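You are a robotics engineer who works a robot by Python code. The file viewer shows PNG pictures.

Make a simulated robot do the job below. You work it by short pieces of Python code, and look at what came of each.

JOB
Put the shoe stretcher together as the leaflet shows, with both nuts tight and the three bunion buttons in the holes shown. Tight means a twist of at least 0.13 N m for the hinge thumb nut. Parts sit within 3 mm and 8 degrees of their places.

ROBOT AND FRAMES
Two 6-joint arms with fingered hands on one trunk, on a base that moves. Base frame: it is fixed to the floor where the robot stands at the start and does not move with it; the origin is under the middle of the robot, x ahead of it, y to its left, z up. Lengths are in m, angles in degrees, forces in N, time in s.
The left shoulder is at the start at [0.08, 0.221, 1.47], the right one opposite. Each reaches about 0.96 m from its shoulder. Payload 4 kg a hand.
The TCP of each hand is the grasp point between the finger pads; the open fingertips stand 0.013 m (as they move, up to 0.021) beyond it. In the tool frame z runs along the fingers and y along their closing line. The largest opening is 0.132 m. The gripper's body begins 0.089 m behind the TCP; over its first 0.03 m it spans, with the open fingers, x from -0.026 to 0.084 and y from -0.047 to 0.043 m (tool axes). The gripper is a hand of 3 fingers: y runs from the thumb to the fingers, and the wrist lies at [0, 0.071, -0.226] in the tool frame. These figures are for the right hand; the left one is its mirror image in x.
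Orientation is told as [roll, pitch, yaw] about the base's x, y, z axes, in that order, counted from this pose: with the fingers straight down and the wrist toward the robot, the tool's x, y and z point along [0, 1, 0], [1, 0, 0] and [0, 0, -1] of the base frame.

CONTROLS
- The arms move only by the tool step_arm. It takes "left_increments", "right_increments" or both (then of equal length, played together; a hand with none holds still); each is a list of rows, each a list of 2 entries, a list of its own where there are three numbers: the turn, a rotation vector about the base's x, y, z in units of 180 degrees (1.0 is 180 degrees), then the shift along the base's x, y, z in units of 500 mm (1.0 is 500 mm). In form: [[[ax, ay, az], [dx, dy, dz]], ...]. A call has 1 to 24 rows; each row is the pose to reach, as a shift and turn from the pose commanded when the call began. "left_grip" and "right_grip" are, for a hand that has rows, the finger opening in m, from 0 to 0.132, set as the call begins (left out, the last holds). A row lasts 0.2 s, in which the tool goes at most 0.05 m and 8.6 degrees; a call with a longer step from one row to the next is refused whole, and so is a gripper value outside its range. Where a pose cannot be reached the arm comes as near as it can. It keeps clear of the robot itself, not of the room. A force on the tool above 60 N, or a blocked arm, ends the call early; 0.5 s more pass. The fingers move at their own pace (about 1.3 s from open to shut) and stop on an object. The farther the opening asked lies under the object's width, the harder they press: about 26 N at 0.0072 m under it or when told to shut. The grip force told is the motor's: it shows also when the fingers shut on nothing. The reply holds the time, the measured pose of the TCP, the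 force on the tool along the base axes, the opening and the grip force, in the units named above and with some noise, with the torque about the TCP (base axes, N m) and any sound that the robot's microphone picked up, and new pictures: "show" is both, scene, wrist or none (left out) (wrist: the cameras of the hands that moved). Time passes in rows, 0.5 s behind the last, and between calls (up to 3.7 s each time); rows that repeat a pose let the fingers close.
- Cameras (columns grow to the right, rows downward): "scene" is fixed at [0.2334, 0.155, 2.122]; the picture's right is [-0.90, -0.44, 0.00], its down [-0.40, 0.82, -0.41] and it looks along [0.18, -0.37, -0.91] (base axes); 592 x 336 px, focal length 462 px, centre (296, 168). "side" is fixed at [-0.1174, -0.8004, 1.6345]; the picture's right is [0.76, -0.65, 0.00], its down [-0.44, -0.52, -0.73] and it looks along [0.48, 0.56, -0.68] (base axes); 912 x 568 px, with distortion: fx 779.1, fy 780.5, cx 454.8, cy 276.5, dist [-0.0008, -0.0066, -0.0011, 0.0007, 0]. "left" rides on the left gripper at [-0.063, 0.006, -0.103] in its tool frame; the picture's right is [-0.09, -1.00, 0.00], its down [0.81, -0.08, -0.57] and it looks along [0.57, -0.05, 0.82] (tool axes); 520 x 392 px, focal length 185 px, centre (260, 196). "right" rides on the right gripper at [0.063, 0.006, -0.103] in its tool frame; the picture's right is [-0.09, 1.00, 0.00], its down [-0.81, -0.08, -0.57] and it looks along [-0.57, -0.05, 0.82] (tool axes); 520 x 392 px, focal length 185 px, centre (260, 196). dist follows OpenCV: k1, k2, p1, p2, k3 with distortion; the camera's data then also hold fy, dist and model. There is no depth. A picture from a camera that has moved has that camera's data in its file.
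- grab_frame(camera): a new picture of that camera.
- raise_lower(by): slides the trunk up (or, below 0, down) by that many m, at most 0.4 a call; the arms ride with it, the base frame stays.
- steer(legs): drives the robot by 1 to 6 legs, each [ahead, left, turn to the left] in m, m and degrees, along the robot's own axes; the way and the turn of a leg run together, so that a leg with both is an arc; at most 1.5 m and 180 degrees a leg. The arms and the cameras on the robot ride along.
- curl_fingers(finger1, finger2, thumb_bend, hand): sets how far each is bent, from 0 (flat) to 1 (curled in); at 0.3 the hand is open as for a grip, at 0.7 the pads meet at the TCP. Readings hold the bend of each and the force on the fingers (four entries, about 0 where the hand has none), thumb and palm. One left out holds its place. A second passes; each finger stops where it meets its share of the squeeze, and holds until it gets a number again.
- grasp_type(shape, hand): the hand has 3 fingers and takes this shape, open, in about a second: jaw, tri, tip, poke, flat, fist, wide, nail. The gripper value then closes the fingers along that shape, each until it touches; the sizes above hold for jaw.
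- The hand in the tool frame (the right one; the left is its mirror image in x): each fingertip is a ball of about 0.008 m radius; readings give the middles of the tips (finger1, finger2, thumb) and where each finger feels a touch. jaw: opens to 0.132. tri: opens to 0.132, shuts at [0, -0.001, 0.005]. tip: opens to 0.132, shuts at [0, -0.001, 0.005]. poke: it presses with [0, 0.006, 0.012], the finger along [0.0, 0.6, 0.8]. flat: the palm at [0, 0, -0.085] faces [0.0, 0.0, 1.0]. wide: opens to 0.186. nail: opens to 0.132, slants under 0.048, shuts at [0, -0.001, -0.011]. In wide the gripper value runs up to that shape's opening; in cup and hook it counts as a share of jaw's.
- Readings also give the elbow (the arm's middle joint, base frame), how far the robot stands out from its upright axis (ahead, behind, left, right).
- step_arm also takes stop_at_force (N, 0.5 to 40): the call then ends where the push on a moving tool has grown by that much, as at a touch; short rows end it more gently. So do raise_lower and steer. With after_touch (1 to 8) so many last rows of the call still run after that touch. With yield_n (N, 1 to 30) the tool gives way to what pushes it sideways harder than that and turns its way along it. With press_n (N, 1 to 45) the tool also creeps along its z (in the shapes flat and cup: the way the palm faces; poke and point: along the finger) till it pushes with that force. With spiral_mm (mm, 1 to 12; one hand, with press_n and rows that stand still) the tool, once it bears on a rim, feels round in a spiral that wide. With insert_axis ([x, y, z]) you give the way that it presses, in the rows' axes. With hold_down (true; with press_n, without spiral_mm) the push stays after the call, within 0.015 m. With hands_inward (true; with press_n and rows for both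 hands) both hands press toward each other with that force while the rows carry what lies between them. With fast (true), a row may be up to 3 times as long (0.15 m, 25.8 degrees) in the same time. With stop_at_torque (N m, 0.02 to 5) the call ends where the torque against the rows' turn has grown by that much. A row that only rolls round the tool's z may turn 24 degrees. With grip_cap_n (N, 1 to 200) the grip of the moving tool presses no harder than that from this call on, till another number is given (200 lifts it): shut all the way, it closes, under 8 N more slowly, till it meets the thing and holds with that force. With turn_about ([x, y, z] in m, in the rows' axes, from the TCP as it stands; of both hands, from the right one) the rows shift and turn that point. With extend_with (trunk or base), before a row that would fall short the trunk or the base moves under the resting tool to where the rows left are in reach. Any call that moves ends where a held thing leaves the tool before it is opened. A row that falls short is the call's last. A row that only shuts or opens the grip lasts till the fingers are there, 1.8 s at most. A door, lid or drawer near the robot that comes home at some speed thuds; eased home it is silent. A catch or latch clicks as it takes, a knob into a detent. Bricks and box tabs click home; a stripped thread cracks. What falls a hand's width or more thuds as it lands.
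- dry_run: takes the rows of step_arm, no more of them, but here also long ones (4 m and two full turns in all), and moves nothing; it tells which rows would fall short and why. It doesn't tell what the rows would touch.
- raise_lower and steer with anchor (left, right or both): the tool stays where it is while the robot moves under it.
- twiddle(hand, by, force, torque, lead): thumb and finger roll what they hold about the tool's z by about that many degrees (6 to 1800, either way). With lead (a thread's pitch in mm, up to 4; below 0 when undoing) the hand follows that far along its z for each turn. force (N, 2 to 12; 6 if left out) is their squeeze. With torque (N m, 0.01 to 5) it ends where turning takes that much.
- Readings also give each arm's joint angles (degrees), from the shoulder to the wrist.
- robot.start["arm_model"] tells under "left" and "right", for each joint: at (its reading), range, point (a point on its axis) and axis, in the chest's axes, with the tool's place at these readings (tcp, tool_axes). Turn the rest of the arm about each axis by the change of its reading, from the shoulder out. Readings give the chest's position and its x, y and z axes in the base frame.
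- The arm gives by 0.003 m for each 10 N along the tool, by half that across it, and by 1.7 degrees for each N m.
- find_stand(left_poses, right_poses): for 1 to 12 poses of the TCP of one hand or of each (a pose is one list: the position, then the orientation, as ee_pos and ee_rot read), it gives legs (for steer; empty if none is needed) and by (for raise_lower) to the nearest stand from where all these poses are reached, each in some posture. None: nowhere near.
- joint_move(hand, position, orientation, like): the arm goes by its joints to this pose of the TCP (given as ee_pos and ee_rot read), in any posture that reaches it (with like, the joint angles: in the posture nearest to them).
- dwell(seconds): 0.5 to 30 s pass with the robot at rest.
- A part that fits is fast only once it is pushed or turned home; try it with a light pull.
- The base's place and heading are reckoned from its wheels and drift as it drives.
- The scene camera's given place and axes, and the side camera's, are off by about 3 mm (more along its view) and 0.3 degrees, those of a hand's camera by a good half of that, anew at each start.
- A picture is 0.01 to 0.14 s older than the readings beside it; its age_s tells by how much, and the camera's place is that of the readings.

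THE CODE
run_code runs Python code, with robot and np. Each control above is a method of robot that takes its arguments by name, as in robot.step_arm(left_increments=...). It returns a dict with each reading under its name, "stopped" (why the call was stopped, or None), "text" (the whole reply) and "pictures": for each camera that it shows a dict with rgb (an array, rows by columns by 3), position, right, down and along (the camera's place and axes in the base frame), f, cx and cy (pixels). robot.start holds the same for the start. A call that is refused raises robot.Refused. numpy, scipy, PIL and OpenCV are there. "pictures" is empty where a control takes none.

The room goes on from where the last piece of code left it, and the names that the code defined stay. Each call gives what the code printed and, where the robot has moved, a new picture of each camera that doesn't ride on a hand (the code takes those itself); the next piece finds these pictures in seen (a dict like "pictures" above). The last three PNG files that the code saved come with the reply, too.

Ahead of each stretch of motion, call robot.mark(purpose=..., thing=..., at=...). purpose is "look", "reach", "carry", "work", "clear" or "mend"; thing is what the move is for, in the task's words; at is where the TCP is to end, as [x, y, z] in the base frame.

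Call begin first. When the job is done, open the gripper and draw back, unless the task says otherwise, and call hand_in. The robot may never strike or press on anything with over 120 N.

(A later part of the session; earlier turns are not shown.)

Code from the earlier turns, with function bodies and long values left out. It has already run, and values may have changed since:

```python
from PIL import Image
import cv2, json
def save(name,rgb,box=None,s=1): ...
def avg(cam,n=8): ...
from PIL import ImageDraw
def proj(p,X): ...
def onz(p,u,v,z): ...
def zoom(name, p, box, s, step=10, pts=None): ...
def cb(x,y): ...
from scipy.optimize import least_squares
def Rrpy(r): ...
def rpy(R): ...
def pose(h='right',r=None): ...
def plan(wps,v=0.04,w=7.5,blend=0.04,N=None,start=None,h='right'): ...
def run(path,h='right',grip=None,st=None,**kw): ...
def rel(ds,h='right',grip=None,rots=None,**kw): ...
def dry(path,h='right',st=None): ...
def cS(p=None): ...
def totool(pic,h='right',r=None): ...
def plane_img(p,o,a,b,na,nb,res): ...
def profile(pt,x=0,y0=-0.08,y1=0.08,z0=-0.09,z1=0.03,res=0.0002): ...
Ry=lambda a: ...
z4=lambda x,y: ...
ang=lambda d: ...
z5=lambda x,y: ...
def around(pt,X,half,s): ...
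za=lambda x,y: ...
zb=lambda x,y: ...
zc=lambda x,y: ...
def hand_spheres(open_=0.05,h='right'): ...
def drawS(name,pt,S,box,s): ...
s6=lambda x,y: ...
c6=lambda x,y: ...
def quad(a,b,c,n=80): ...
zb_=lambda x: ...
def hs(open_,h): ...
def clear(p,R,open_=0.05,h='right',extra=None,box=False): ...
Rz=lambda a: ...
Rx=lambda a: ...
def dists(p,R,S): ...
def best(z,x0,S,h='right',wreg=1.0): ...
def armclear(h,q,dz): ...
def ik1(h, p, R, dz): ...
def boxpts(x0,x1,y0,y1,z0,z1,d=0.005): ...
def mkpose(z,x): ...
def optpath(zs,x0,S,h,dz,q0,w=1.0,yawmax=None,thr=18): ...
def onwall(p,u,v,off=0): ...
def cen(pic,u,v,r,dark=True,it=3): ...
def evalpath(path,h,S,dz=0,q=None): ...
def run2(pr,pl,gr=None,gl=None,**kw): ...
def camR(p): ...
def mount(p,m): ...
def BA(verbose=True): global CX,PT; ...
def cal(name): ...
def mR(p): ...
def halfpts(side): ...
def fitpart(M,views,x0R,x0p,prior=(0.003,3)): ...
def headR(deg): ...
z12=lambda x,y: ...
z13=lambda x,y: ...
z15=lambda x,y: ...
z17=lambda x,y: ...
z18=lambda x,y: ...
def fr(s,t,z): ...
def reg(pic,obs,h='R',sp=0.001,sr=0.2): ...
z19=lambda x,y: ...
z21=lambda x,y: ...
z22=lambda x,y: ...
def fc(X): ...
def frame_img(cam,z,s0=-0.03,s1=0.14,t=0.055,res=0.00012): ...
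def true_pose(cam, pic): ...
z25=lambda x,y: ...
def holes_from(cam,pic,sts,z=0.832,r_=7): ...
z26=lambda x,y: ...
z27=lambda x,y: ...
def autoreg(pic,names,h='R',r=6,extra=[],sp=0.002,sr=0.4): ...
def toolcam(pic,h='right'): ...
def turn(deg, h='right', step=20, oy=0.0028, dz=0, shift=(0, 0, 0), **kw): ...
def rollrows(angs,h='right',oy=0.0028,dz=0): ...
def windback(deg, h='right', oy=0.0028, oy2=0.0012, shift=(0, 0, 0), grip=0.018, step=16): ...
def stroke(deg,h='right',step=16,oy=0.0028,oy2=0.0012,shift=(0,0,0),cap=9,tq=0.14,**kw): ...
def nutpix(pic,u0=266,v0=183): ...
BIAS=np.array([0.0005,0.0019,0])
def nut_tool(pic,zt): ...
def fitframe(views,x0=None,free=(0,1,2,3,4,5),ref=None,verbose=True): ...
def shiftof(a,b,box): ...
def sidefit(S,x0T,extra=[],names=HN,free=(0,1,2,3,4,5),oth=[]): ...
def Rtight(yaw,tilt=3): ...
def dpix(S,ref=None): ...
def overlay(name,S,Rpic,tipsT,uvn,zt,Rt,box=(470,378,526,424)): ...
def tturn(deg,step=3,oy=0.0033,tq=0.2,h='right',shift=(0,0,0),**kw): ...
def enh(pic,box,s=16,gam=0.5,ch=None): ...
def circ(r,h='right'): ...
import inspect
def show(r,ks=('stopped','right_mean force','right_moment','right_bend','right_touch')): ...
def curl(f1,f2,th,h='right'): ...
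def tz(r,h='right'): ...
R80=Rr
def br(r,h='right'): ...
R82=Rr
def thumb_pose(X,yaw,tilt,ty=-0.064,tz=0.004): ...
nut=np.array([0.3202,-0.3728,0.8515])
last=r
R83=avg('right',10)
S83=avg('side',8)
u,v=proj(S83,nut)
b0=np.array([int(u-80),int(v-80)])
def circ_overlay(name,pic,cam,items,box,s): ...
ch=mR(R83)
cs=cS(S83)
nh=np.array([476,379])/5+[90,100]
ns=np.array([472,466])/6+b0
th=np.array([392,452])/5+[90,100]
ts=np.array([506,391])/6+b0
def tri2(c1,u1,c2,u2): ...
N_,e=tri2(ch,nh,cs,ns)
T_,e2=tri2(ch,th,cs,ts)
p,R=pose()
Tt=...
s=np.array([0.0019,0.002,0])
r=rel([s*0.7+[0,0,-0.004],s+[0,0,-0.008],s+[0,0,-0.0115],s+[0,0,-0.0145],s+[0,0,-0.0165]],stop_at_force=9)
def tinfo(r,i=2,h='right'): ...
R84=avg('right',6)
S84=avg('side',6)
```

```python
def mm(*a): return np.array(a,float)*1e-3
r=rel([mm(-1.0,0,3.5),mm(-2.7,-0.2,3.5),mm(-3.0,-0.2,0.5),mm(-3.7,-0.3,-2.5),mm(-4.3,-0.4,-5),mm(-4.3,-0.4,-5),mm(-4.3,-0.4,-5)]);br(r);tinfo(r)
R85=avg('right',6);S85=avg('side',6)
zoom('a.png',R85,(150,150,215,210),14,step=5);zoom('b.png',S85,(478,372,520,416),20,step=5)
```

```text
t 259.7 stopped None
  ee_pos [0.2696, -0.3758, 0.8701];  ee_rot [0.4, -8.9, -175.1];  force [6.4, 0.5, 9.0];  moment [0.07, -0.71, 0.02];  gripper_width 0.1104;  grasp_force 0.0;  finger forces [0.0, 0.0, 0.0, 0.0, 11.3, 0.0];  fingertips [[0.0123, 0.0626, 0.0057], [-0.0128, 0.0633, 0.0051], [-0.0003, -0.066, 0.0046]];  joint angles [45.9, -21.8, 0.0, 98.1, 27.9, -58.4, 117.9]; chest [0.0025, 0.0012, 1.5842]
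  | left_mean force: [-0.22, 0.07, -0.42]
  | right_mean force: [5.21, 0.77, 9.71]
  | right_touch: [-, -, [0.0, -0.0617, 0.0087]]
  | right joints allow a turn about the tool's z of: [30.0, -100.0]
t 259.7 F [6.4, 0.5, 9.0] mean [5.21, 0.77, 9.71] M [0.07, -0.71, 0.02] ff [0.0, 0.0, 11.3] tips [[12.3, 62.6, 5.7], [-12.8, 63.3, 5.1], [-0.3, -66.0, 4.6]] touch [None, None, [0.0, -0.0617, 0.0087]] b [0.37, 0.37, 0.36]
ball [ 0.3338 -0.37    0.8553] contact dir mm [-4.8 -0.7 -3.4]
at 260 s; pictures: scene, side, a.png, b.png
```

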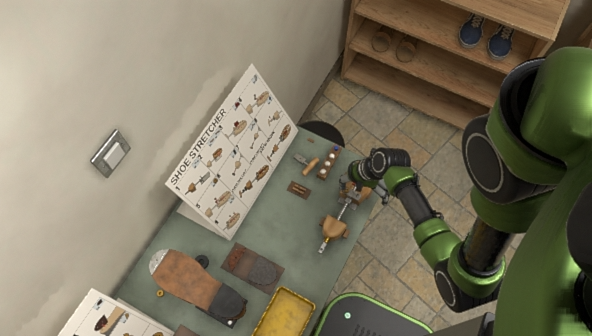

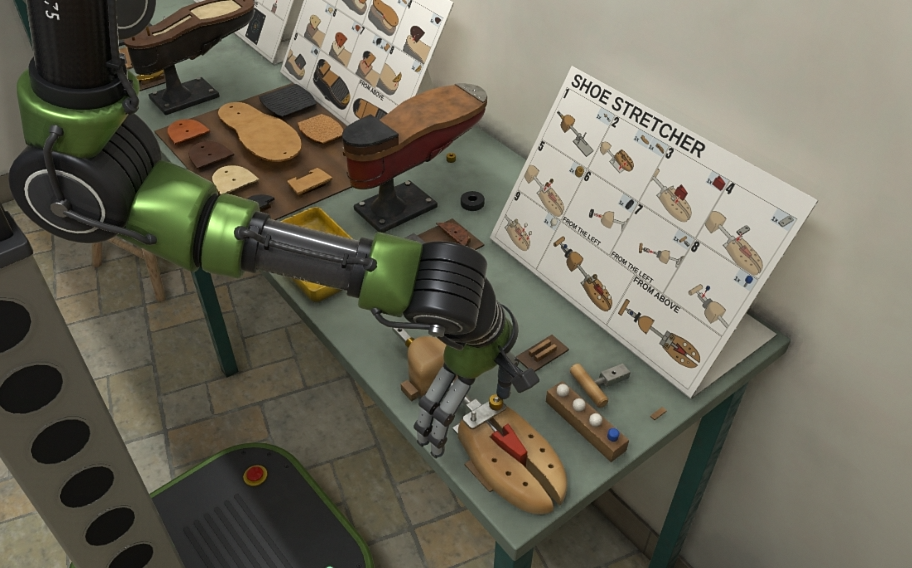

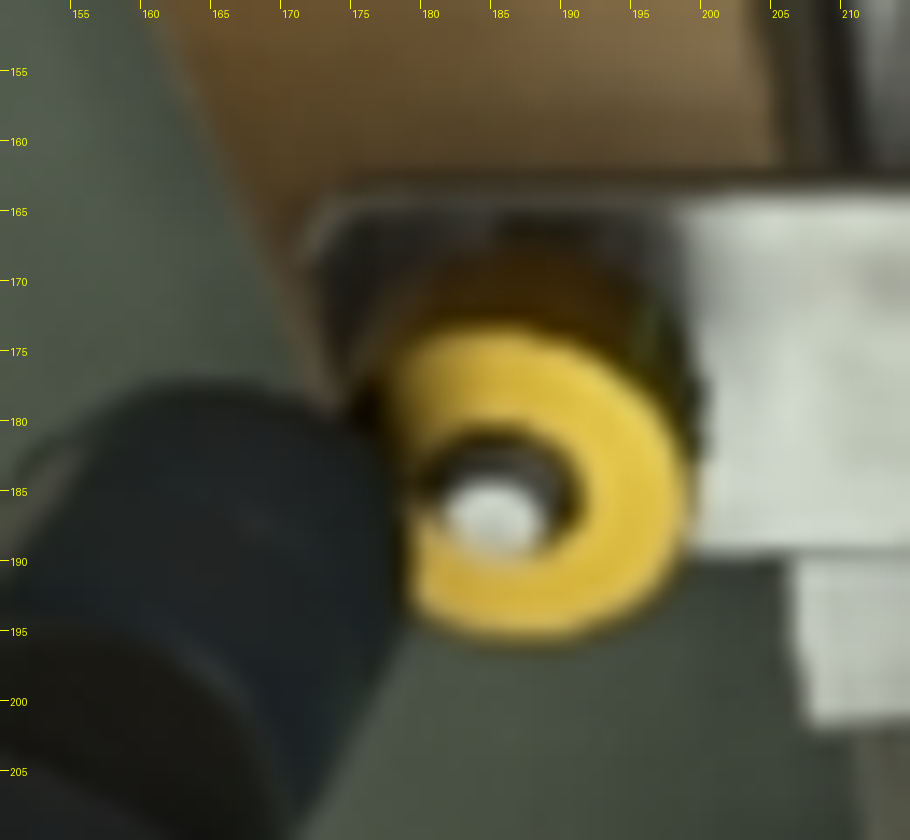

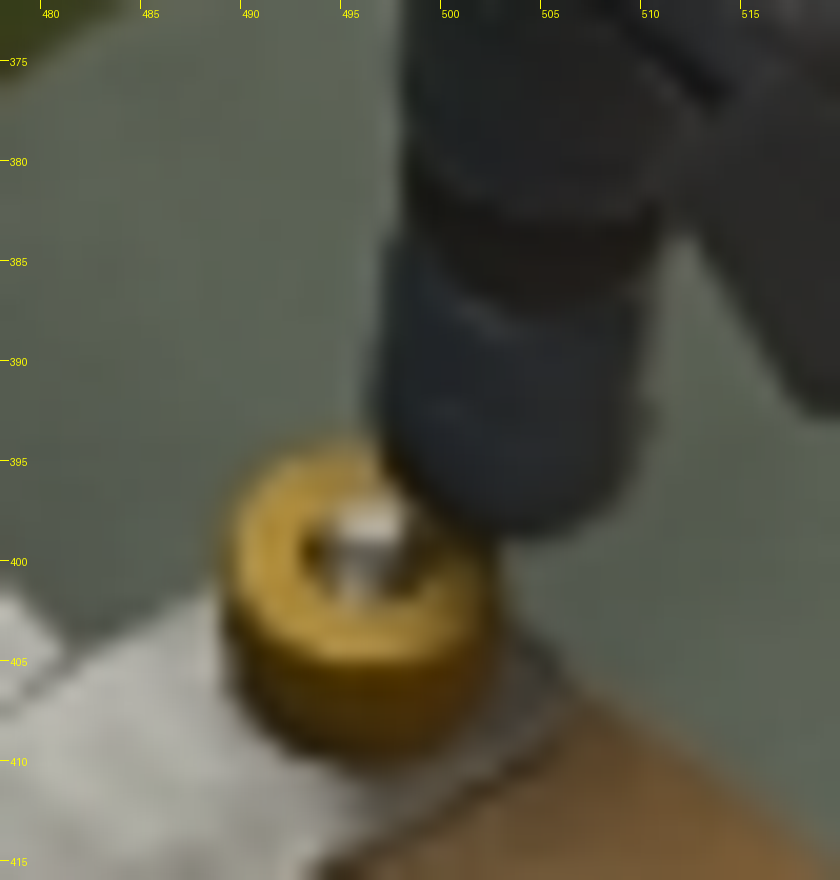

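```python
for i in range(2):
    r=robot.dwell(seconds=0.6);last=r;br(r);tinfo(r)
R86=avg('right',6)
print(nutpix(R85,187,185),nutpix(R86,187,185))
zoom('a.png',R86,(150,150,215,210),14,step=5)
```

```text
t 260.3 F [6.7, 0.5, 10.1] mean [6.92, 1.12, 9.56] M [0.03, -0.7, 0.02] ff [0.1, 0.0, 11.8] tips [[12.3, 62.6, 5.7], [-12.8, 63.3, 5.1], [-0.2, -65.4, 3.3]] touch [None, None, [0.0006, -0.0617, 0.0099]] b [0.37, 0.37, 0.36]
ball [ 0.3337 -0.3702  0.8567] contact dir mm [-4.6 -1.2 -5.9]
t 260.9 F [7.4, 1.3, 9.2] mean [6.83, 1.1, 9.43] M [0.07, -0.73, 0.04] ff [0.0, 0.1, 12.4] tips [[12.3, 62.6, 5.7], [-12.8, 63.3, 5.1], [-0.2, -65.4, 3.3]] touch [None, None, [-0.0007, -0.0609, 0.0083]] b [0.37, 0.37, 0.37]
ball [ 0.3341 -0.3704  0.8577] contact dir mm [-5.2  0.  -4.3]
Traceback (most recent call last):
  File "code171", line 5, in <module>
    print(nutpix(R85,187,185),nutpix(R86,187,185))
          ~~~~~~^^^^^^^^^^^^^
  File "code97", line 6, in nutpix
    hs_=[c for c,h_ in zip(cs,hi[0]) if h_[3]>=0];c=max(hs_,key=cv2.contourArea);e=cv2.fitEllipse(c)
                                                    ~~~^^^^^^^^^^^^^^^^^^^^^^^^^
ValueError: max() iterable argument is empty
at 261 s; pictures: scene, side
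```

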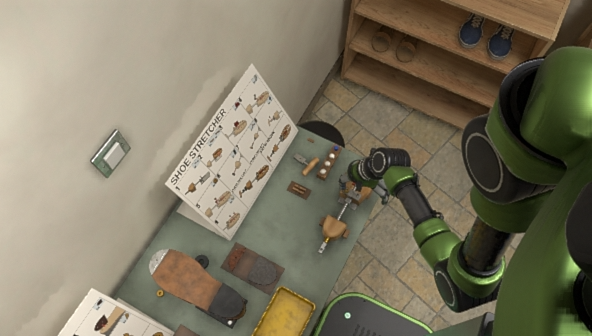

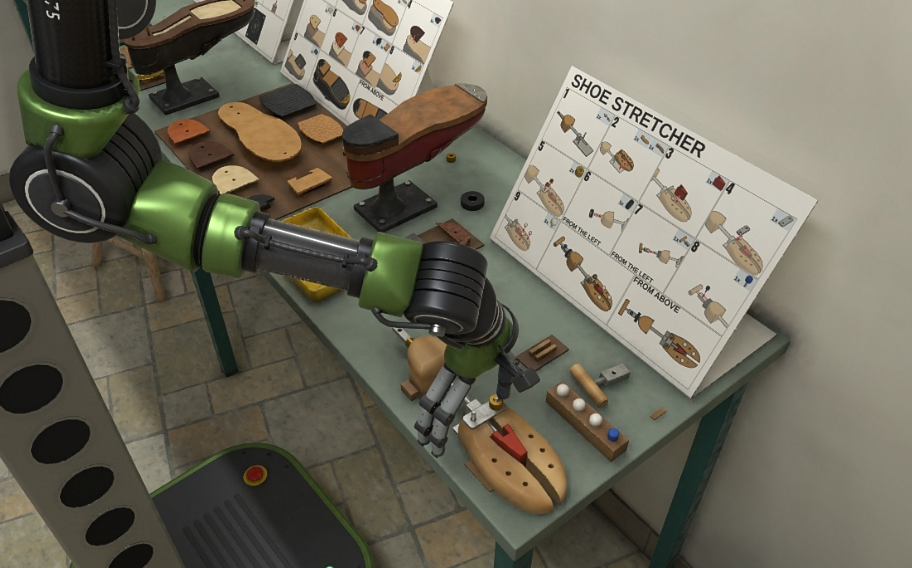

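```python
r=rel([mm(0,-1.6,0),mm(-0.3,-3.2,0)]);br(r);tinfo(r)
for i in range(2):
    r=robot.dwell(seconds=0.5);last=r;br(r);tinfo(r)
R87=avg('right',6)
Image.fromarray(np.hstack([enh(R86,(158,160,208,202),10),enh(R87,(158,160,208,202),10)])).save('c.png')
```

```text
t 261.9 stopped None
  ee_pos [0.2683, -0.379, 0.8716];  ee_rot [0.3, -8.8, -174.9];  force [9.5, 4.9, 10.7];  moment [0.14, -0.73, 0.22];  gripper_width 0.1105;  grasp_force 0.1;  finger forces [0.0, 0.0, 0.1, 0.0, 13.4, 0.0];  fingertips [[0.0123, 0.0626, 0.0057], [-0.0128, 0.0633, 0.0051], [0.0001, -0.0668, 0.0038]];  joint angles [46.7, -21.6, 0.0, 97.9, 28.4, -59.0, 116.8]; chest [0.0038, 0.0028, 1.5851]
  | right_touch: [-, -, [0.0005, -0.062, 0.0095]]
  | right joints allow a turn about the tool's z of: [30.0, -100.0]
t 261.9 F [9.5, 4.9, 10.7] mean None M [0.14, -0.73, 0.22] ff [0.0, 0.0, 13.4] tips [[12.3, 62.6, 5.7], [-12.8, 63.3, 5.1], [0.1, -66.8, 3.8]] touch [None, None, [0.0005, -0.062, 0.0095]] b [0.37, 0.37, 0.36]
ball [ 0.3335 -0.3733  0.8576] contact dir mm [-5.6 -0.9 -4.9]
t 262.4 F [8.8, 4.0, 9.5] mean [8.75, 3.99, 10.22] M [0.14, -0.77, 0.15] ff [0.0, 0.0, 13.1] tips [[12.3, 62.6, 5.7], [-12.8, 63.3, 5.1], [-0.4, -64.8, 3.7]] touch [None, None, [0.0004, -0.0608, 0.0096]] b [0.37, 0.37, 0.36]
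ball [ 0.3314 -0.373   0.858 ] contact dir mm [-4.7 -1.3 -5.2]
t 262.9 F [9.2, 3.0, 10.4] mean [8.68, 3.55, 10.19] M [0.1, -0.76, 0.17] ff [0.0, 0.0, 13.5] tips [[12.3, 62.6, 5.7], [-12.8, 63.3, 5.1], [-0.4, -64.8, 3.7]] touch [None, None, [0.0001, -0.0613, 0.0092]] b [0.37, 0.37, 0.37]
ball [ 0.3316 -0.3734  0.8581] contact dir mm [-4.2 -0.9 -4.9]
at 263 s; pictures: scene, side, c.png
```

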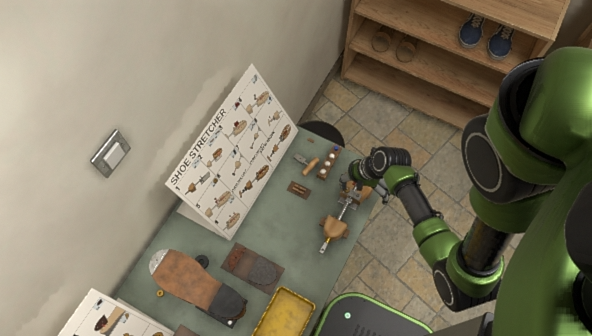

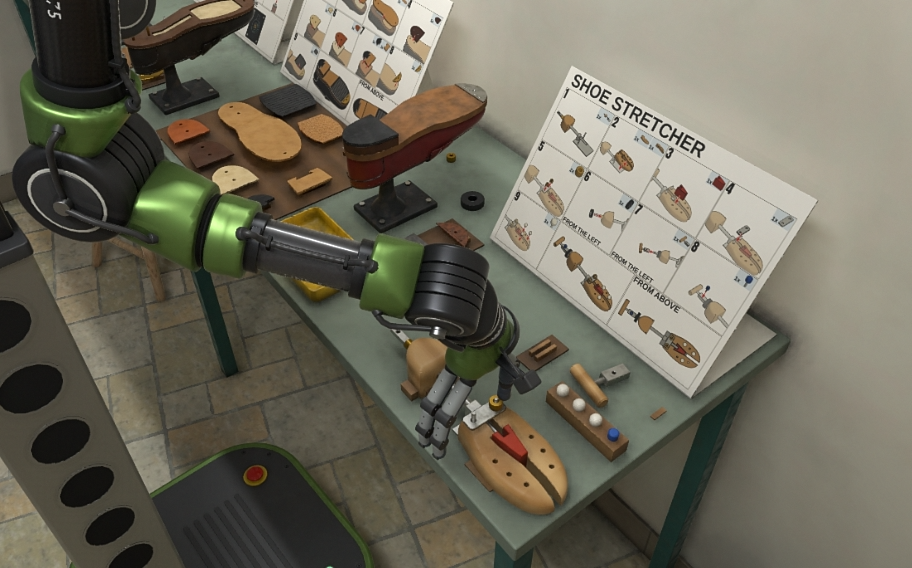

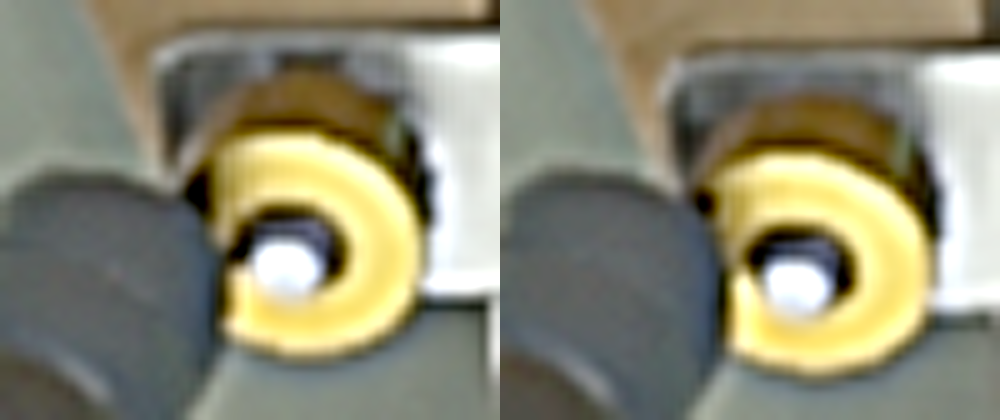

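```python
r=rel([mm(0,-2.5,0),mm(0,-5,0)]);br(r);tinfo(r)
R88=avg('right',6)
r=robot.dwell(seconds=0.5);last=r;br(r);tinfo(r)
R89=avg('right',6);S89=avg('side',6)
Image.fromarray(np.hstack([enh(R88,(158,160,208,210),10),enh(R89,(158,160,208,210),10)])).save('c.png');dpix(S89)
```

```text
t 263.8 stopped None
  ee_pos [0.2689, -0.3853, 0.869];  ee_rot [0.4, -8.8, -175.1];  force [8.7, -1.2, 9.0];  moment [0.08, -0.62, -0.15];  gripper_width 0.1102;  grasp_force 0.0;  finger forces [0.1, 0.0, 0.0, 0.1, 11.5, 0.1];  fingertips [[0.0123, 0.0626, 0.0057], [-0.0128, 0.0633, 0.0051], [0.0003, -0.0618, 0.0047]];  joint angles [47.6, -20.9, 0.0, 97.5, 28.3, -59.2, 116.5]; chest [0.0025, 0.0004, 1.5841]
  | right_touch: [-, -, [-0.003, -0.0588, 0.0086]]
  | right joints allow a turn about the tool's z of: [30.0, -90.0]
t 263.8 F [8.7, -1.2, 9.0] mean None M [0.08, -0.62, -0.15] ff [0.1, 0.0, 11.5] tips [[12.3, 62.6, 5.7], [-12.8, 63.3, 5.1], [0.3, -61.8, 4.7]] touch [None, None, [-0.003, -0.0588, 0.0086]] b [0.37, 0.37, 0.37]
ball [ 0.3291 -0.3805  0.8549] contact dir mm [-3.8  3.  -3.4]
t 264.3 F [9.3, -1.2, 7.6] mean [8.77, -1.59, 8.27] M [0.06, -0.61, -0.15] ff [0.2, 0.0, 11.4] tips [[12.3, 62.6, 5.7], [-12.8, 63.3, 5.1], [0.3, -61.8, 4.7]] touch [None, None, [-0.0034, -0.0594, 0.0094]] b [0.37, 0.37, 0.37]
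ball [ 0.3291 -0.3806  0.8547] contact dir mm [-3.4  3.4 -4.3]
hA1 [-6.68 -0.09] hA2 [-7.17  3.41] hA3 [-1.12  8.11] hB1 [ 0.61 -2.79] hB2 [ 5.33 -1.35] hB3 [ 9.53 -1.21] tang [5.62 1.81]
at 264 s; pictures: scene, side, c.png
```

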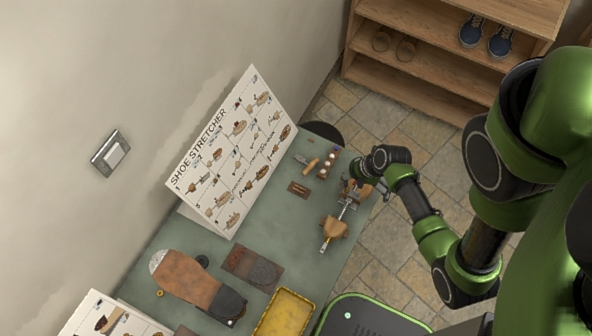

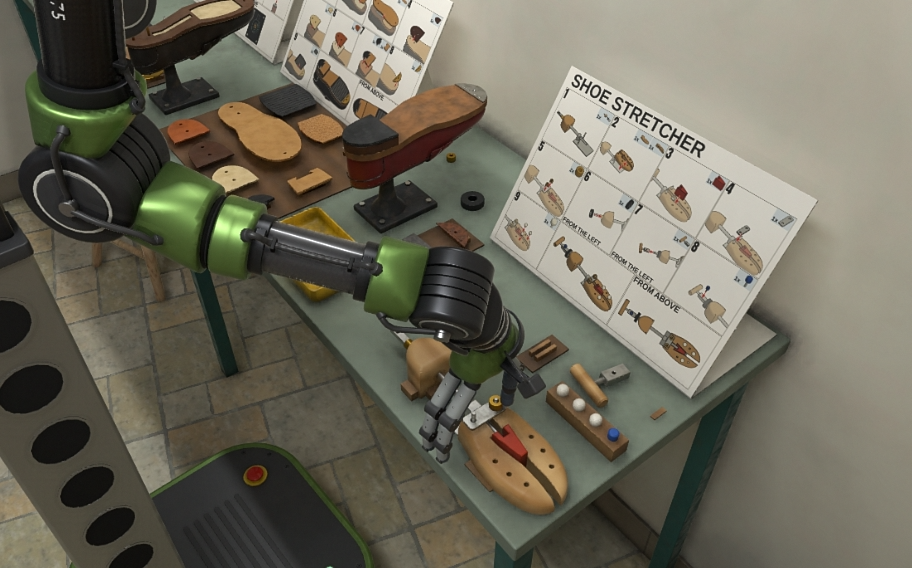

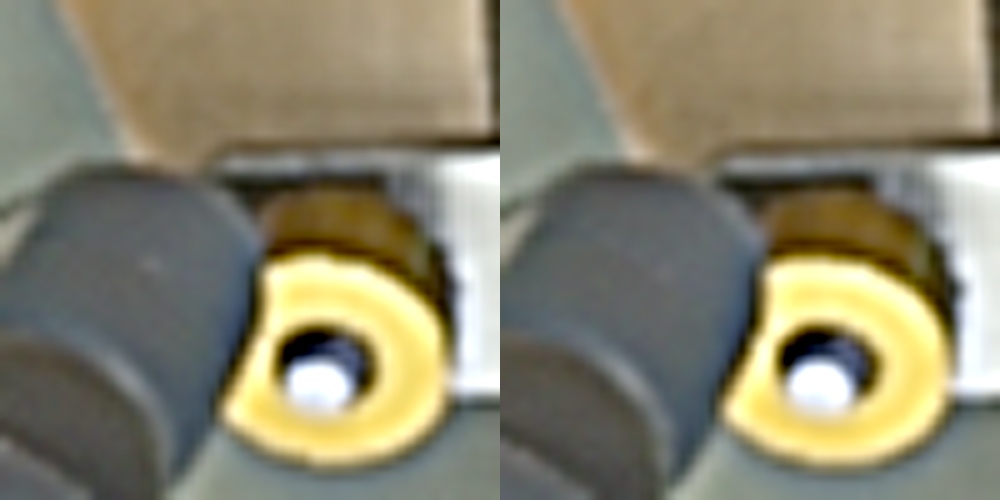

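```python
box=(385,315,590,525)
a=cv2.resize(S89['rgb'][box[1]:box[3],box[0]:box[2]].astype(np.uint8),None,fx=3.6,fy=3.6,interpolation=cv2.INTER_CUBIC)
b=cv2.resize(S83['rgb'][box[1]:box[3],box[0]:box[2]].astype(np.uint8),None,fx=3.6,fy=3.6,interpolation=cv2.INTER_CUBIC)
Image.fromarray(np.hstack([b,a])).save('c.png')
save('r.png',R89['rgb'],None,2)
```

```text
at 264 s; pictures: c.png, r.png
```

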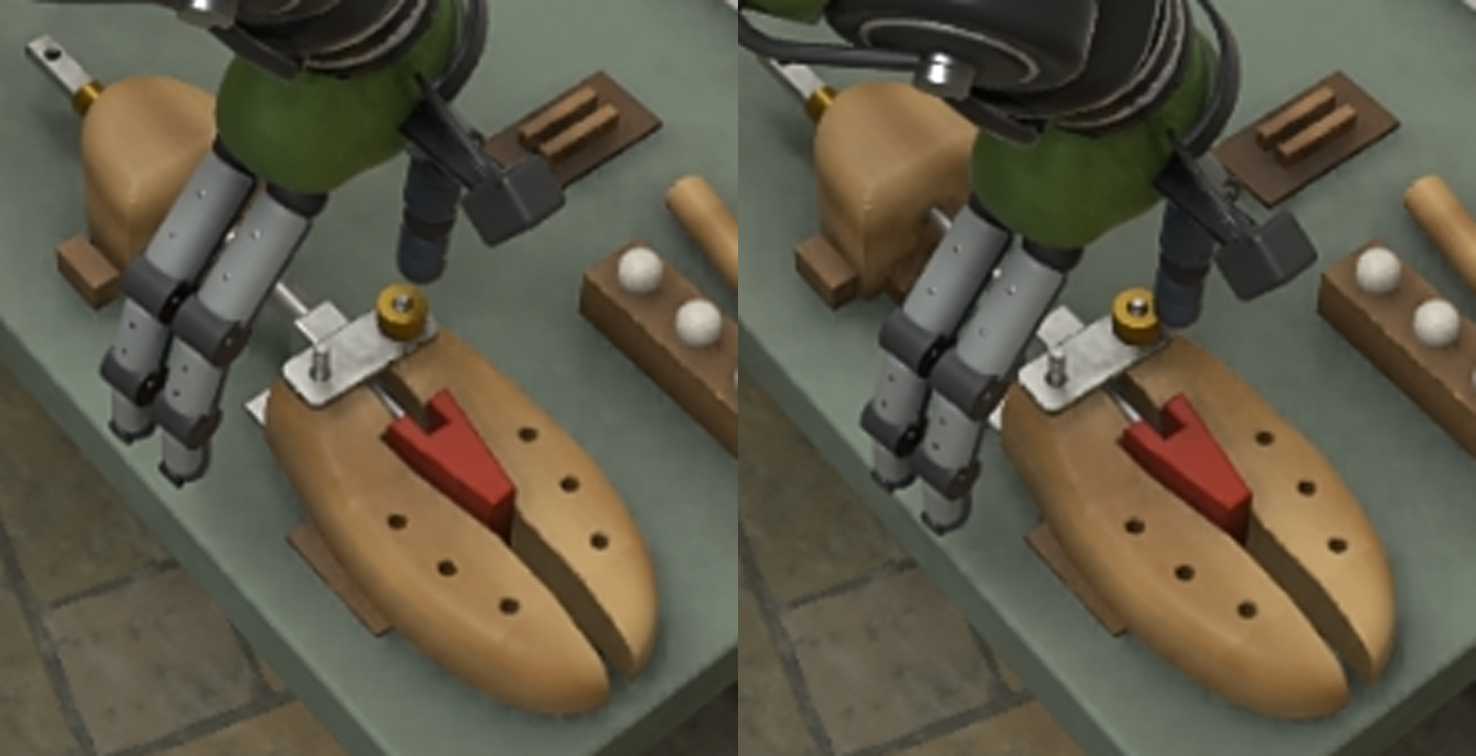

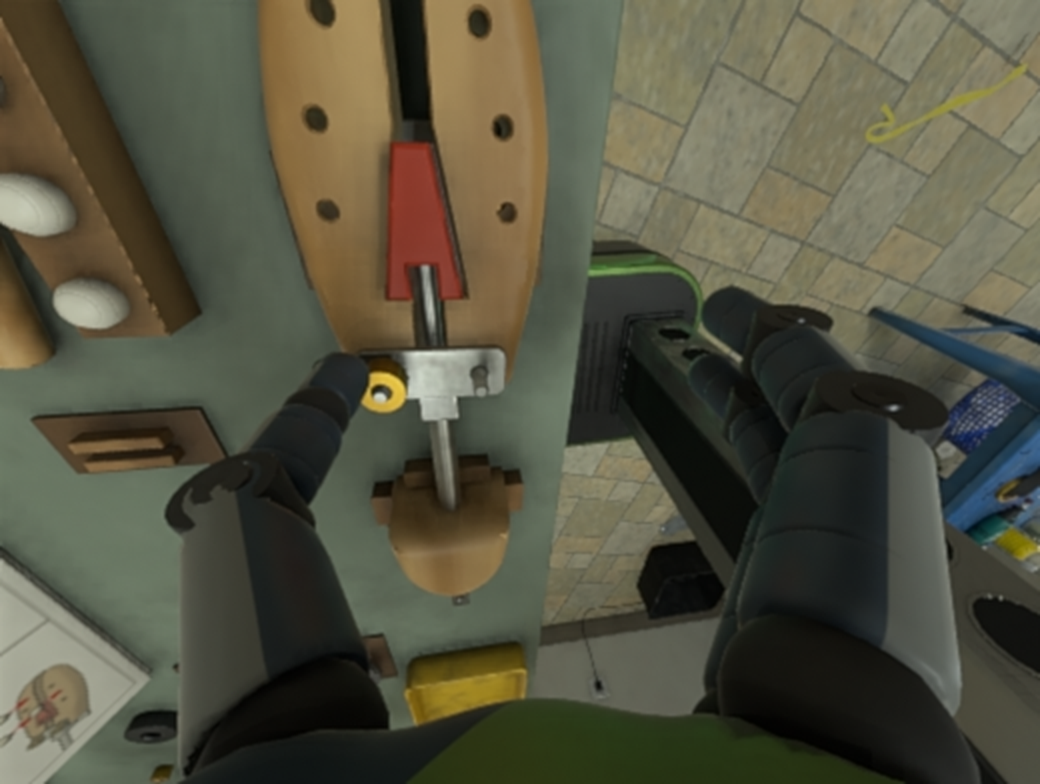

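```python
from scipy.ndimage import map_coordinates, gaussian_filter1d
def polar(pic,uv,z=0.8525,rs=np.arange(2,12.01,0.125)*1e-3,n=720,cam=None):
    c=cam or mR(pic);C=onz(c,*uv,z);a=np.arange(n)*2*np.pi/n
    X=np.stack([C[0]+rs[:,None]*np.cos(a),C[1]+rs[:,None]*np.sin(a),np.full((len(rs),n),z)],-1).reshape(-1,3)
    U=proj(c,X)-0.5
    return np.stack([map_coordinates(pic['rgb'][...,k].astype(float),[U[:,1],U[:,0]],order=3).reshape(len(rs),n) for k in range(3)],-1)
R89=avg('right',60)
L=[('R80',R80,(266.4,180.3)),('R82',R82,(254.5,147.6)),('R83',R83,(185.0,176.2)),('R86',R86,(186.5,184.7)),('R87',R87,(187.6,186.6)),('R89',R89,(190.8,196.3))]
rows=[]
for n_,pic,uv in L:
    P_=polar(pic,uv)
    g=P_.clip(0,255)/255;g=g**0.6
    hp=g-gaussian_filter1d(g,25,axis=1,mode='wrap')
    im=np.clip(0.5+6*hp.mean(-1),0,1)
    rows.append(np.vstack([(g*255).astype(np.uint8),np.repeat((im*255).astype(np.uint8)[...,None],3,-1)]))
Image.fromarray(cv2.resize(np.vstack(rows),None,fx=1.6,fy=1.2)).save('c.png')
```

```text
at 264 s; pictures: c.png
```

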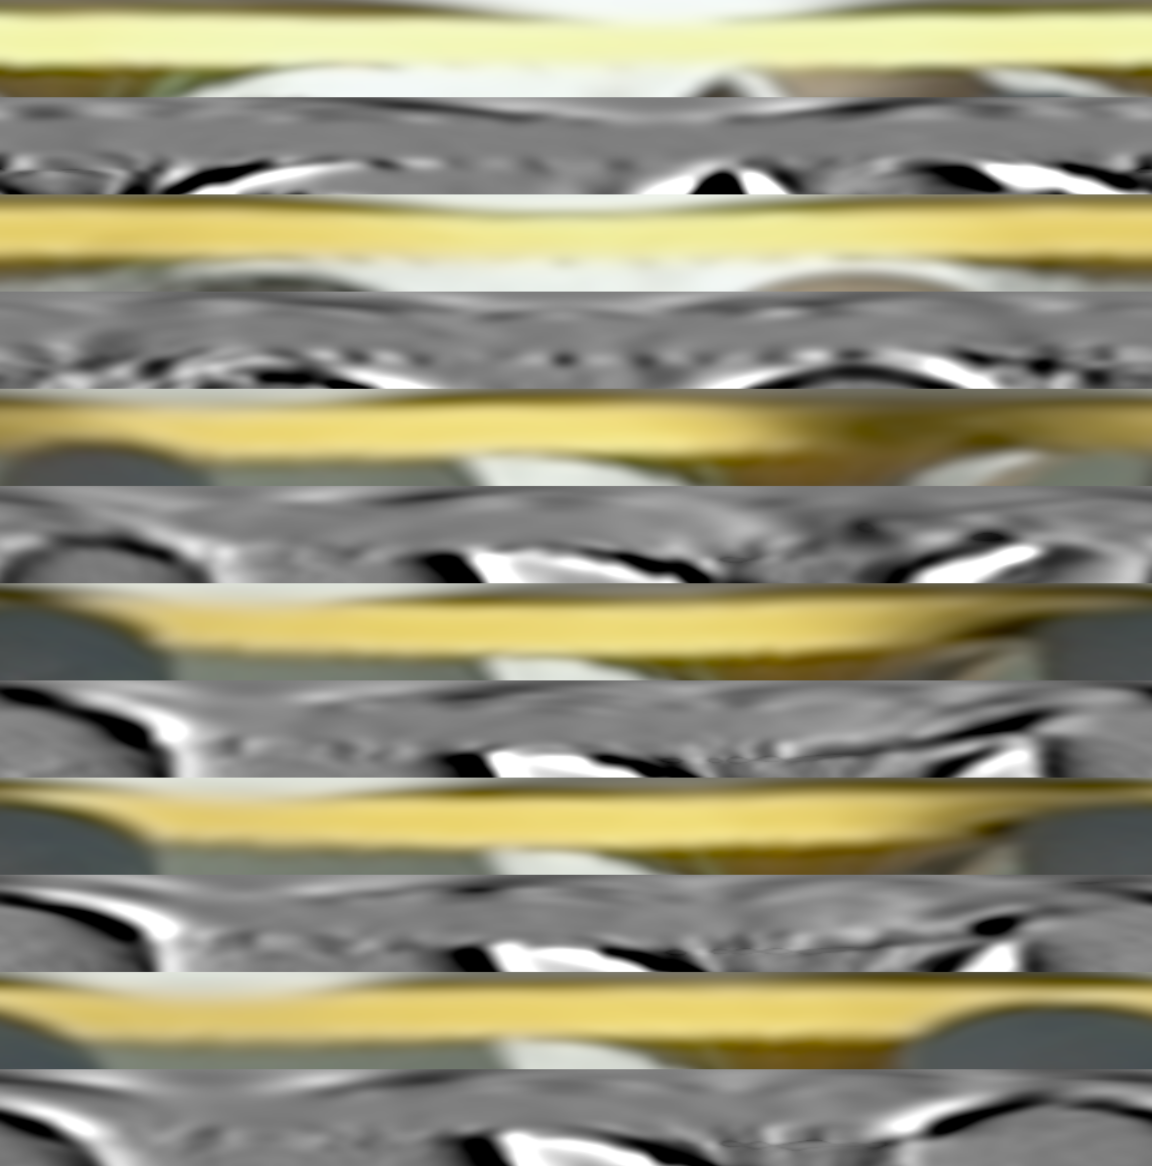

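```python
names=[k for k,v in globals().items() if isinstance(v,dict) and 'rgb' in v and k.startswith('S') and v['rgb'].shape[1]==912]
print(names)
sel=[n_ for n_ in ['S52','S56','S58','S59','S60','S61','S65','S71','S74','S83','S89'] if n_ in names]
ims=[]
for n_ in sel:
    a=globals()[n_]['rgb'][388:428,464:512].astype(np.float32)
    a=cv2.resize(a,None,fx=8,fy=8,interpolation=cv2.INTER_CUBIC).clip(0,255).astype(np.uint8).copy()
    cv2.putText(a,n_,(5,20),0,0.7,(255,255,0),2);ims.append(a)
while len(ims)%3: ims.append(ims[0]*0)
Image.fromarray(np.vstack([np.hstack(ims[i:i+3]) for i in range(0,len(ims),3)])).save('c.png')
```

```text
['S0', 'S1', 'S2', 'S3', 'S4', 'S5', 'S2t', 'S3t', 'S4t', 'S5t', 'S', 'S6', 'S8', 'S12', 'S13', 'S14', 'S15', 'S17', 'S19', 'S21', 'S22', 'S27', 'S28', 'S29', 'S30', 'S31', 'S32', 'S35', 'S36', 'S37', 'S39', 'S40', 'S41', 'S42', 'S43', 'S44', 'S45', 'S46', 'S48', 'S49', 'S50', 'S51', 'S52', 'S53', 'S54', 'S55', 'S56', 'S57', 'S58', 'S59', 'S60', 'S61', 'S62', 'S63', 'S64', 'S65', 'S66', 'S67', 'S68', 'S69', 'S70', 'S71', 'S72', 'S73', 'S74', 'S75', 'S76', 'S83', 'S84', 'S85', 'S89']
at 264 s; pictures: c.png
```

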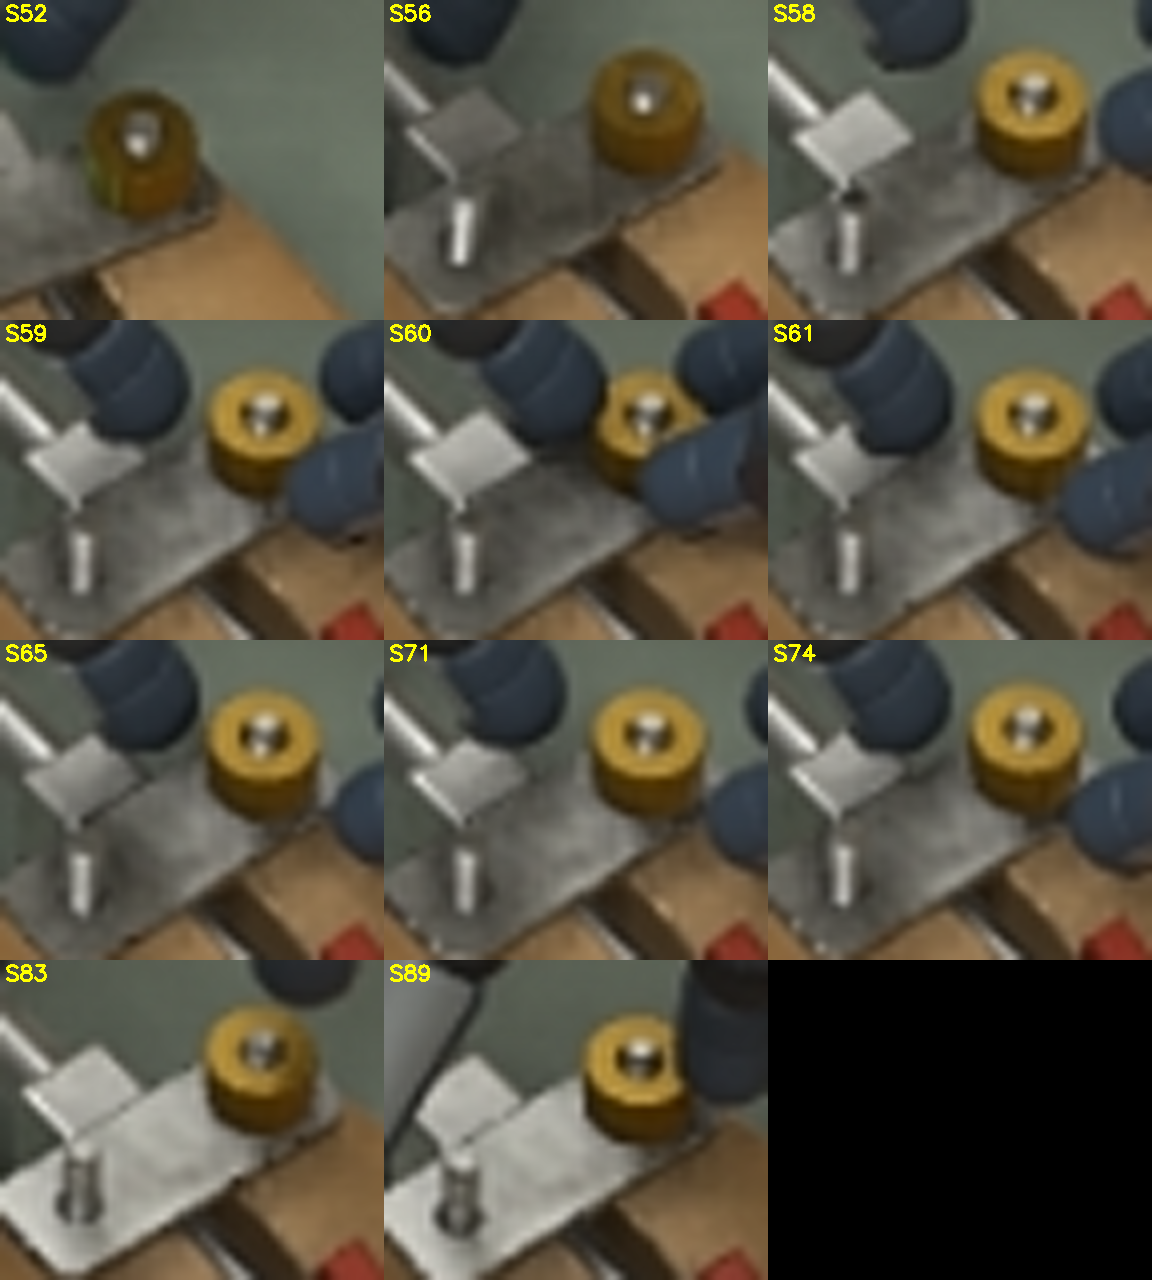

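```python
nut=np.array([0.3183,-0.3735,0.8525])
def grip_pose(n,yaw,tilt,c=0.005,depth=0.0049):
    R=Rtight(yaw,tilt);y=R[:,1].copy();y[2]=0;y/=np.linalg.norm(y)
    # horizontal offset of the nut's axis from the TCP at the height of the tips
    off=(R@np.array([0,c,0.0045]));off[2]=0
    return np.array(n)-off+[0,0,depth],R
P,Rt=grip_pose(nut,-62,7)
robot.mark(purpose='reach',thing='first hinge thumb nut',at=P.round(4).tolist())
r=rel([mm(2.5,0,3),mm(5,-0.5,8),mm(6,-0.5,16)]);br(r)
p,R=pose()
pth=plan([(p*0.5+P*0.5+[0,0,0.018],Rtight(-120,8.5)),(P+[0,0,0.022],Rtight(-75,7)),(P+[0,0,0.012],Rt)],w=8.3,blend=0.01);print(len(pth),dry(pth))
for q_,R_ in pth: print((q_*1000).round(0),rpy(R_).round(0),end=';')
r=run(pth,grip=0.024,grip_cap_n=26);br(r)
R90=avg('right',12);S90=avg('side',6)
save('r.png',R90['rgb'],(200,120,340,230),6)
```

```text
t 265.5 stopped None
  ee_pos [0.2702, -0.3832, 0.8822];  ee_rot [0.2, -10.3, -174.9];  force [-0.1, -0.1, 0.3];  moment [0.0, 0.02, 0.04];  gripper_width 0.1098;  grasp_force 0.1;  finger forces [0.1, 0.0, 0.0, 0.0, 0.1, 0.1];  fingertips [[0.0123, 0.0626, 0.0057], [-0.0128, 0.0633, 0.0051], [0.0004, -0.0602, 0.0051]];  joint angles [45.8, -20.9, 0.0, 99.6, 25.9, -61.4, 120.0]; chest [0.0013, 0.0009, 1.5844]
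  | right joints allow a turn about the tool's z of: [30.0, -90.0]
t 265.5 F [-0.1, -0.1, 0.3] mean None M [0.0, 0.02, 0.04] ff [0.1, 0.0, 0.1] tips [[12.3, 62.6, 5.7], [-12.8, 63.3, 5.1], [0.4, -60.2, 5.1]] touch None b [0.37, 0.37, 0.37]
16 every row is in reach
[ 272. -383.  883.] [   0.  -10. -171.];[ 275. -382.  883.] [   0.  -10. -163.];[ 278. -381.  884.] [  -0.  -10. -155.];[ 281. -380.  885.] [  -0.   -9. -148.];[ 285. -379.  886.] [  -0.   -9. -140.];[ 288. -377.  886.] [  -0.   -9. -132.];[ 291. -376.  886.] [  -0.   -9. -124.];[ 295. -375.  886.] [  -0.   -8. -116.];[ 299. -374.  885.] [  -0.   -8. -109.];[ 303. -373.  884.] [  -0.   -8. -101.];[ 307. -372.  883.] [ -0.  -8. -93.];[ 310. -370.  881.] [ -0.  -7. -85.];[ 314. -369.  879.] [ -0.  -7. -78.];[ 316. -369.  875.] [ -0.  -7. -70.];[ 316. -369.  871.] [  0.  -7. -65.];[ 316. -369.  869.] [  0.  -7. -62.];t 269.3 stopped None
  ee_pos [0.3166, -0.3688, 0.8696];  ee_rot [-0.1, -7.1, -62.1];  force [0.2, -0.4, 0.1];  moment [0.0, -0.01, -0.01];  gripper_width 0.0241;  grasp_force 0.1;  finger forces [0.0, 0.0, 0.0, 0.0, 0.0, 0.0];  fingertips [[0.0115, 0.0196, 0.0054], [-0.0117, 0.0196, 0.0052], [0.0001, -0.0208, 0.0033]];  joint angles [36.2, -7.7, 0.0, 86.2, 14.5, -108.1, 26.9]; chest [0.0024, -0.0005, 1.5836]
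  | right joints allow a turn about the tool's z of: [130.0, -200.0]
t 269.3 F [0.2, -0.4, 0.1] mean None M [0.0, -0.01, -0.01] ff [0.0, 0.0, 0.0] tips [[11.5, 19.6, 5.4], [-11.7, 19.6, 5.2], [0.1, -20.8, 3.3]] touch None b [0.63, 0.63, 0.63]
at 269 s; pictures: scene, side, r.png
```

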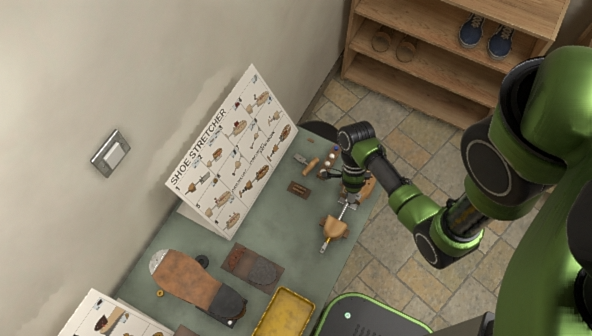

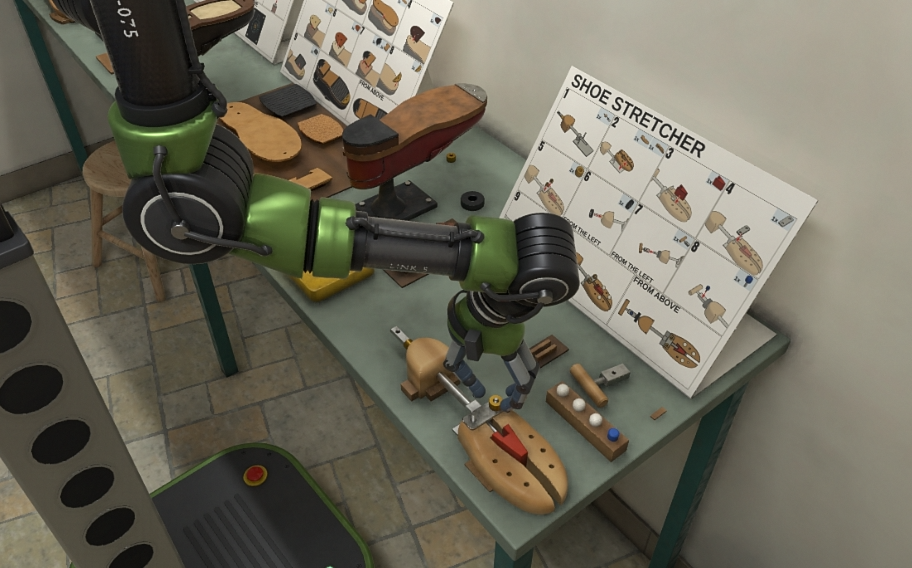

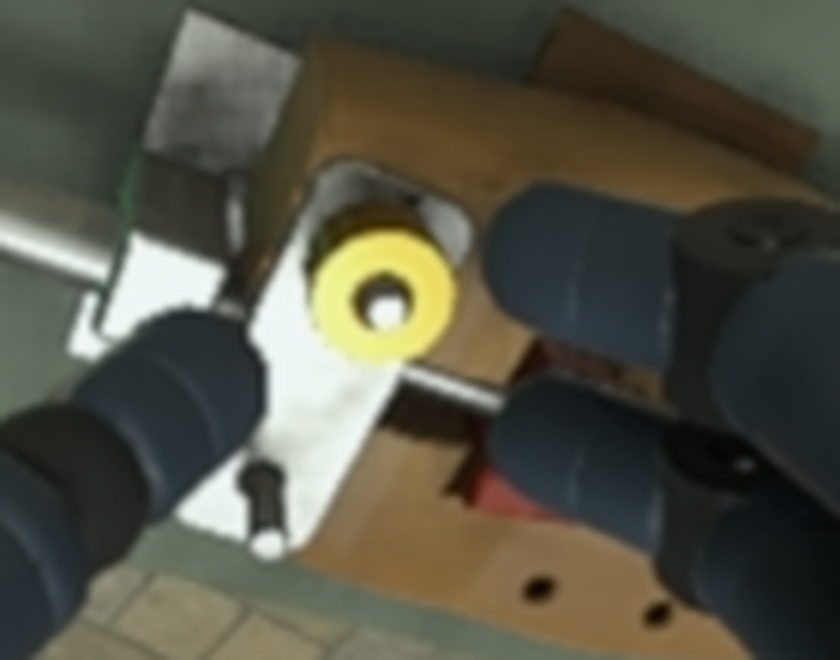

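```python
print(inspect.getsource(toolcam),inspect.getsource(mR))
def blob(pic,u0,v0,r=4.0):
    # centre of a bright white disc (stud top), by the blue channel
    g=cv2.resize(pic['rgb'][...,2].astype(np.float32),None,fx=8,fy=8,interpolation=cv2.INTER_CUBIC)
    for it in range(3):
        yy,xx=np.mgrid[int((v0-r)*8):int((v0+r)*8),int((u0-r)*8):int((u0+r)*8)]
        w=g[yy,xx];m=((xx+.5)/8-u0)**2+((yy+.5)/8-v0)**2<r*r
        t=0.5*(np.percentile(w[m],95)+np.percentile(w[m],15));k=m&(w>t)
        u0,v0=(xx[k].mean()+.5)/8,(yy[k].mean()+.5)/8
    return np.array([u0,v0])
def relcam(pic,R,h='right'):
    # camera with the TCP at the origin and base axes
    t=toolcam(pic,h) ; c=dict(t)
    c['position']=R@(np.array(t['position'])-BIAS*np.array([1 if h=='right' else -1,1,1]))
    for k in('right','down','along'): c[k]=R@np.array(t[k])
    return c
def studs_rel(pic,R,uf,un_,h='right'):
    c=relcam(pic,R,h);a=blob(pic,*uf);b=blob(pic,*un_)
    z=least_squares(lambda z:[np.linalg.norm(onz(c,*a,z[0]*1e-3)-onz(c,*b,z[0]*1e-3))*1e3-36.2],[-5.]).x[0]*1e-3
    return a,b,onz(c,*a,z)*1e3,onz(c,*b,z)*1e3
R_80=Rrpy([0.3,-1.9,-66.2])
print(studs_rel(R80,R_80,(266.5,182.5),(248,221.5)))
p,R=pose()
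print(studs_rel(R90,R,(264.3,171.7),(244.8,210.5)))
c=relcam(R80,R_80);print('R80 nut',onz(c,*nutpix(R80),-0.0052)*1e3,R_80.T@onz(c,*nutpix(R80),-0.0052)*1e3)
c=relcam(R90,R);un=nutpix(R90,264,170);print(un,[ (onz(c,*un,z)*1e3).round(1) for z in(-0.016,-0.017,-0.018)])
```

```text
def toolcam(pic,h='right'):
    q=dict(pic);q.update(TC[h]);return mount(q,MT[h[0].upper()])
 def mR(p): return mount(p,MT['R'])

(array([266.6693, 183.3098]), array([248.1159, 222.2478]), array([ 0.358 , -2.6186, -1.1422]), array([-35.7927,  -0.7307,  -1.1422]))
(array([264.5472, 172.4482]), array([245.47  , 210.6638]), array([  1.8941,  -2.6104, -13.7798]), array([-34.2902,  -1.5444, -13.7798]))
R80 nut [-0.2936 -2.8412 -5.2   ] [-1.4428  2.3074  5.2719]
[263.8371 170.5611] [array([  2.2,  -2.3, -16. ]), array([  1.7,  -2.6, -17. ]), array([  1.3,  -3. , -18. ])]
at 269 s; pictures: none, as the robot has not moved
```

```python
s=mm(0.3,2.75,0)
r=rel([s*0.6+mm(0,0,-3),s+mm(0,0,-7.5),s+mm(0,0,-10.7),s+mm(0,0,-12.0)])
R91=avg('right',8);p,R=pose();print(studs_rel(R91,R,(270,183),(249,223)))
robot.mark(purpose='work',thing='first hinge thumb nut',at=p.round(4).tolist())
r=robot.curl_fingers(finger1=0.659,finger2=0.659,thumb_bend=0.696,hand='right');last=r;br(r)
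def tall(r,h='right'):
    p,R=pose(h,r);T=r.get(h+'_touch') or [None]*3
    for i in range(3):
        c_=np.array(r[h+'_fingertips'][i]);print('  ',i,'ball depth %.1f'%(-(R@c_)[2]*1e3),'' if T[i] is None else 'touch depth %.1f dist %.1f'%(-(R@np.array(T[i]))[2]*1e3,np.linalg.norm(np.array(T[i])-c_)*1e3))
    print('   circ',circ(r,h))
tall(r)
R92=avg('right',4);save('r.png',R92['rgb'],(200,130,340,240),6)
```

```text
t 270.4 stopped None
  ee_pos [0.3173, -0.3669, 0.8575];  ee_rot [-0.1, -7.0, -62.1];  force [-0.3, -0.4, 0.0];  moment [0.02, 0.0, -0.01];  gripper_width 0.0241;  grasp_force 0.0;  finger forces [0.0, 0.0, 0.1, 0.0, 0.0, 0.0];  fingertips [[0.0115, 0.0196, 0.0054], [-0.0117, 0.0196, 0.0052], [0.0001, -0.0208, 0.0033]];  joint angles [35.8, -7.2, 0.0, 83.5, 14.5, -106.0, 26.7]; chest [0.0025, -0.0005, 1.5836]
  | right joints allow a turn about the tool's z of: [130.0, -200.0]
(array([270.5435, 182.6852]), array([248.6376, 222.3261]), array([ 2.0721, -4.6915, -0.3809]), array([-34.0941,  -3.1269,  -0.3809]))
t 271.2 F [-0.1, 1.9, 2.5] mean [0.18, 0.35, 0.62] M [0.06, 0.02, -0.01] ff [0.0, 0.0, 0.1] tips [[12.4, 17.0, 5.9], [-12.2, 16.4, 5.2], [0.6, -10.1, 3.9]] touch None b [0.65, 0.65, 0.69]
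   0 ball depth 3.8 
   1 ball depth 3.1 
   2 ball depth 5.1 
   circ (array([0.0004, 0.0061]), 0.0162)
at 271 s; pictures: scene, side, r.png
```

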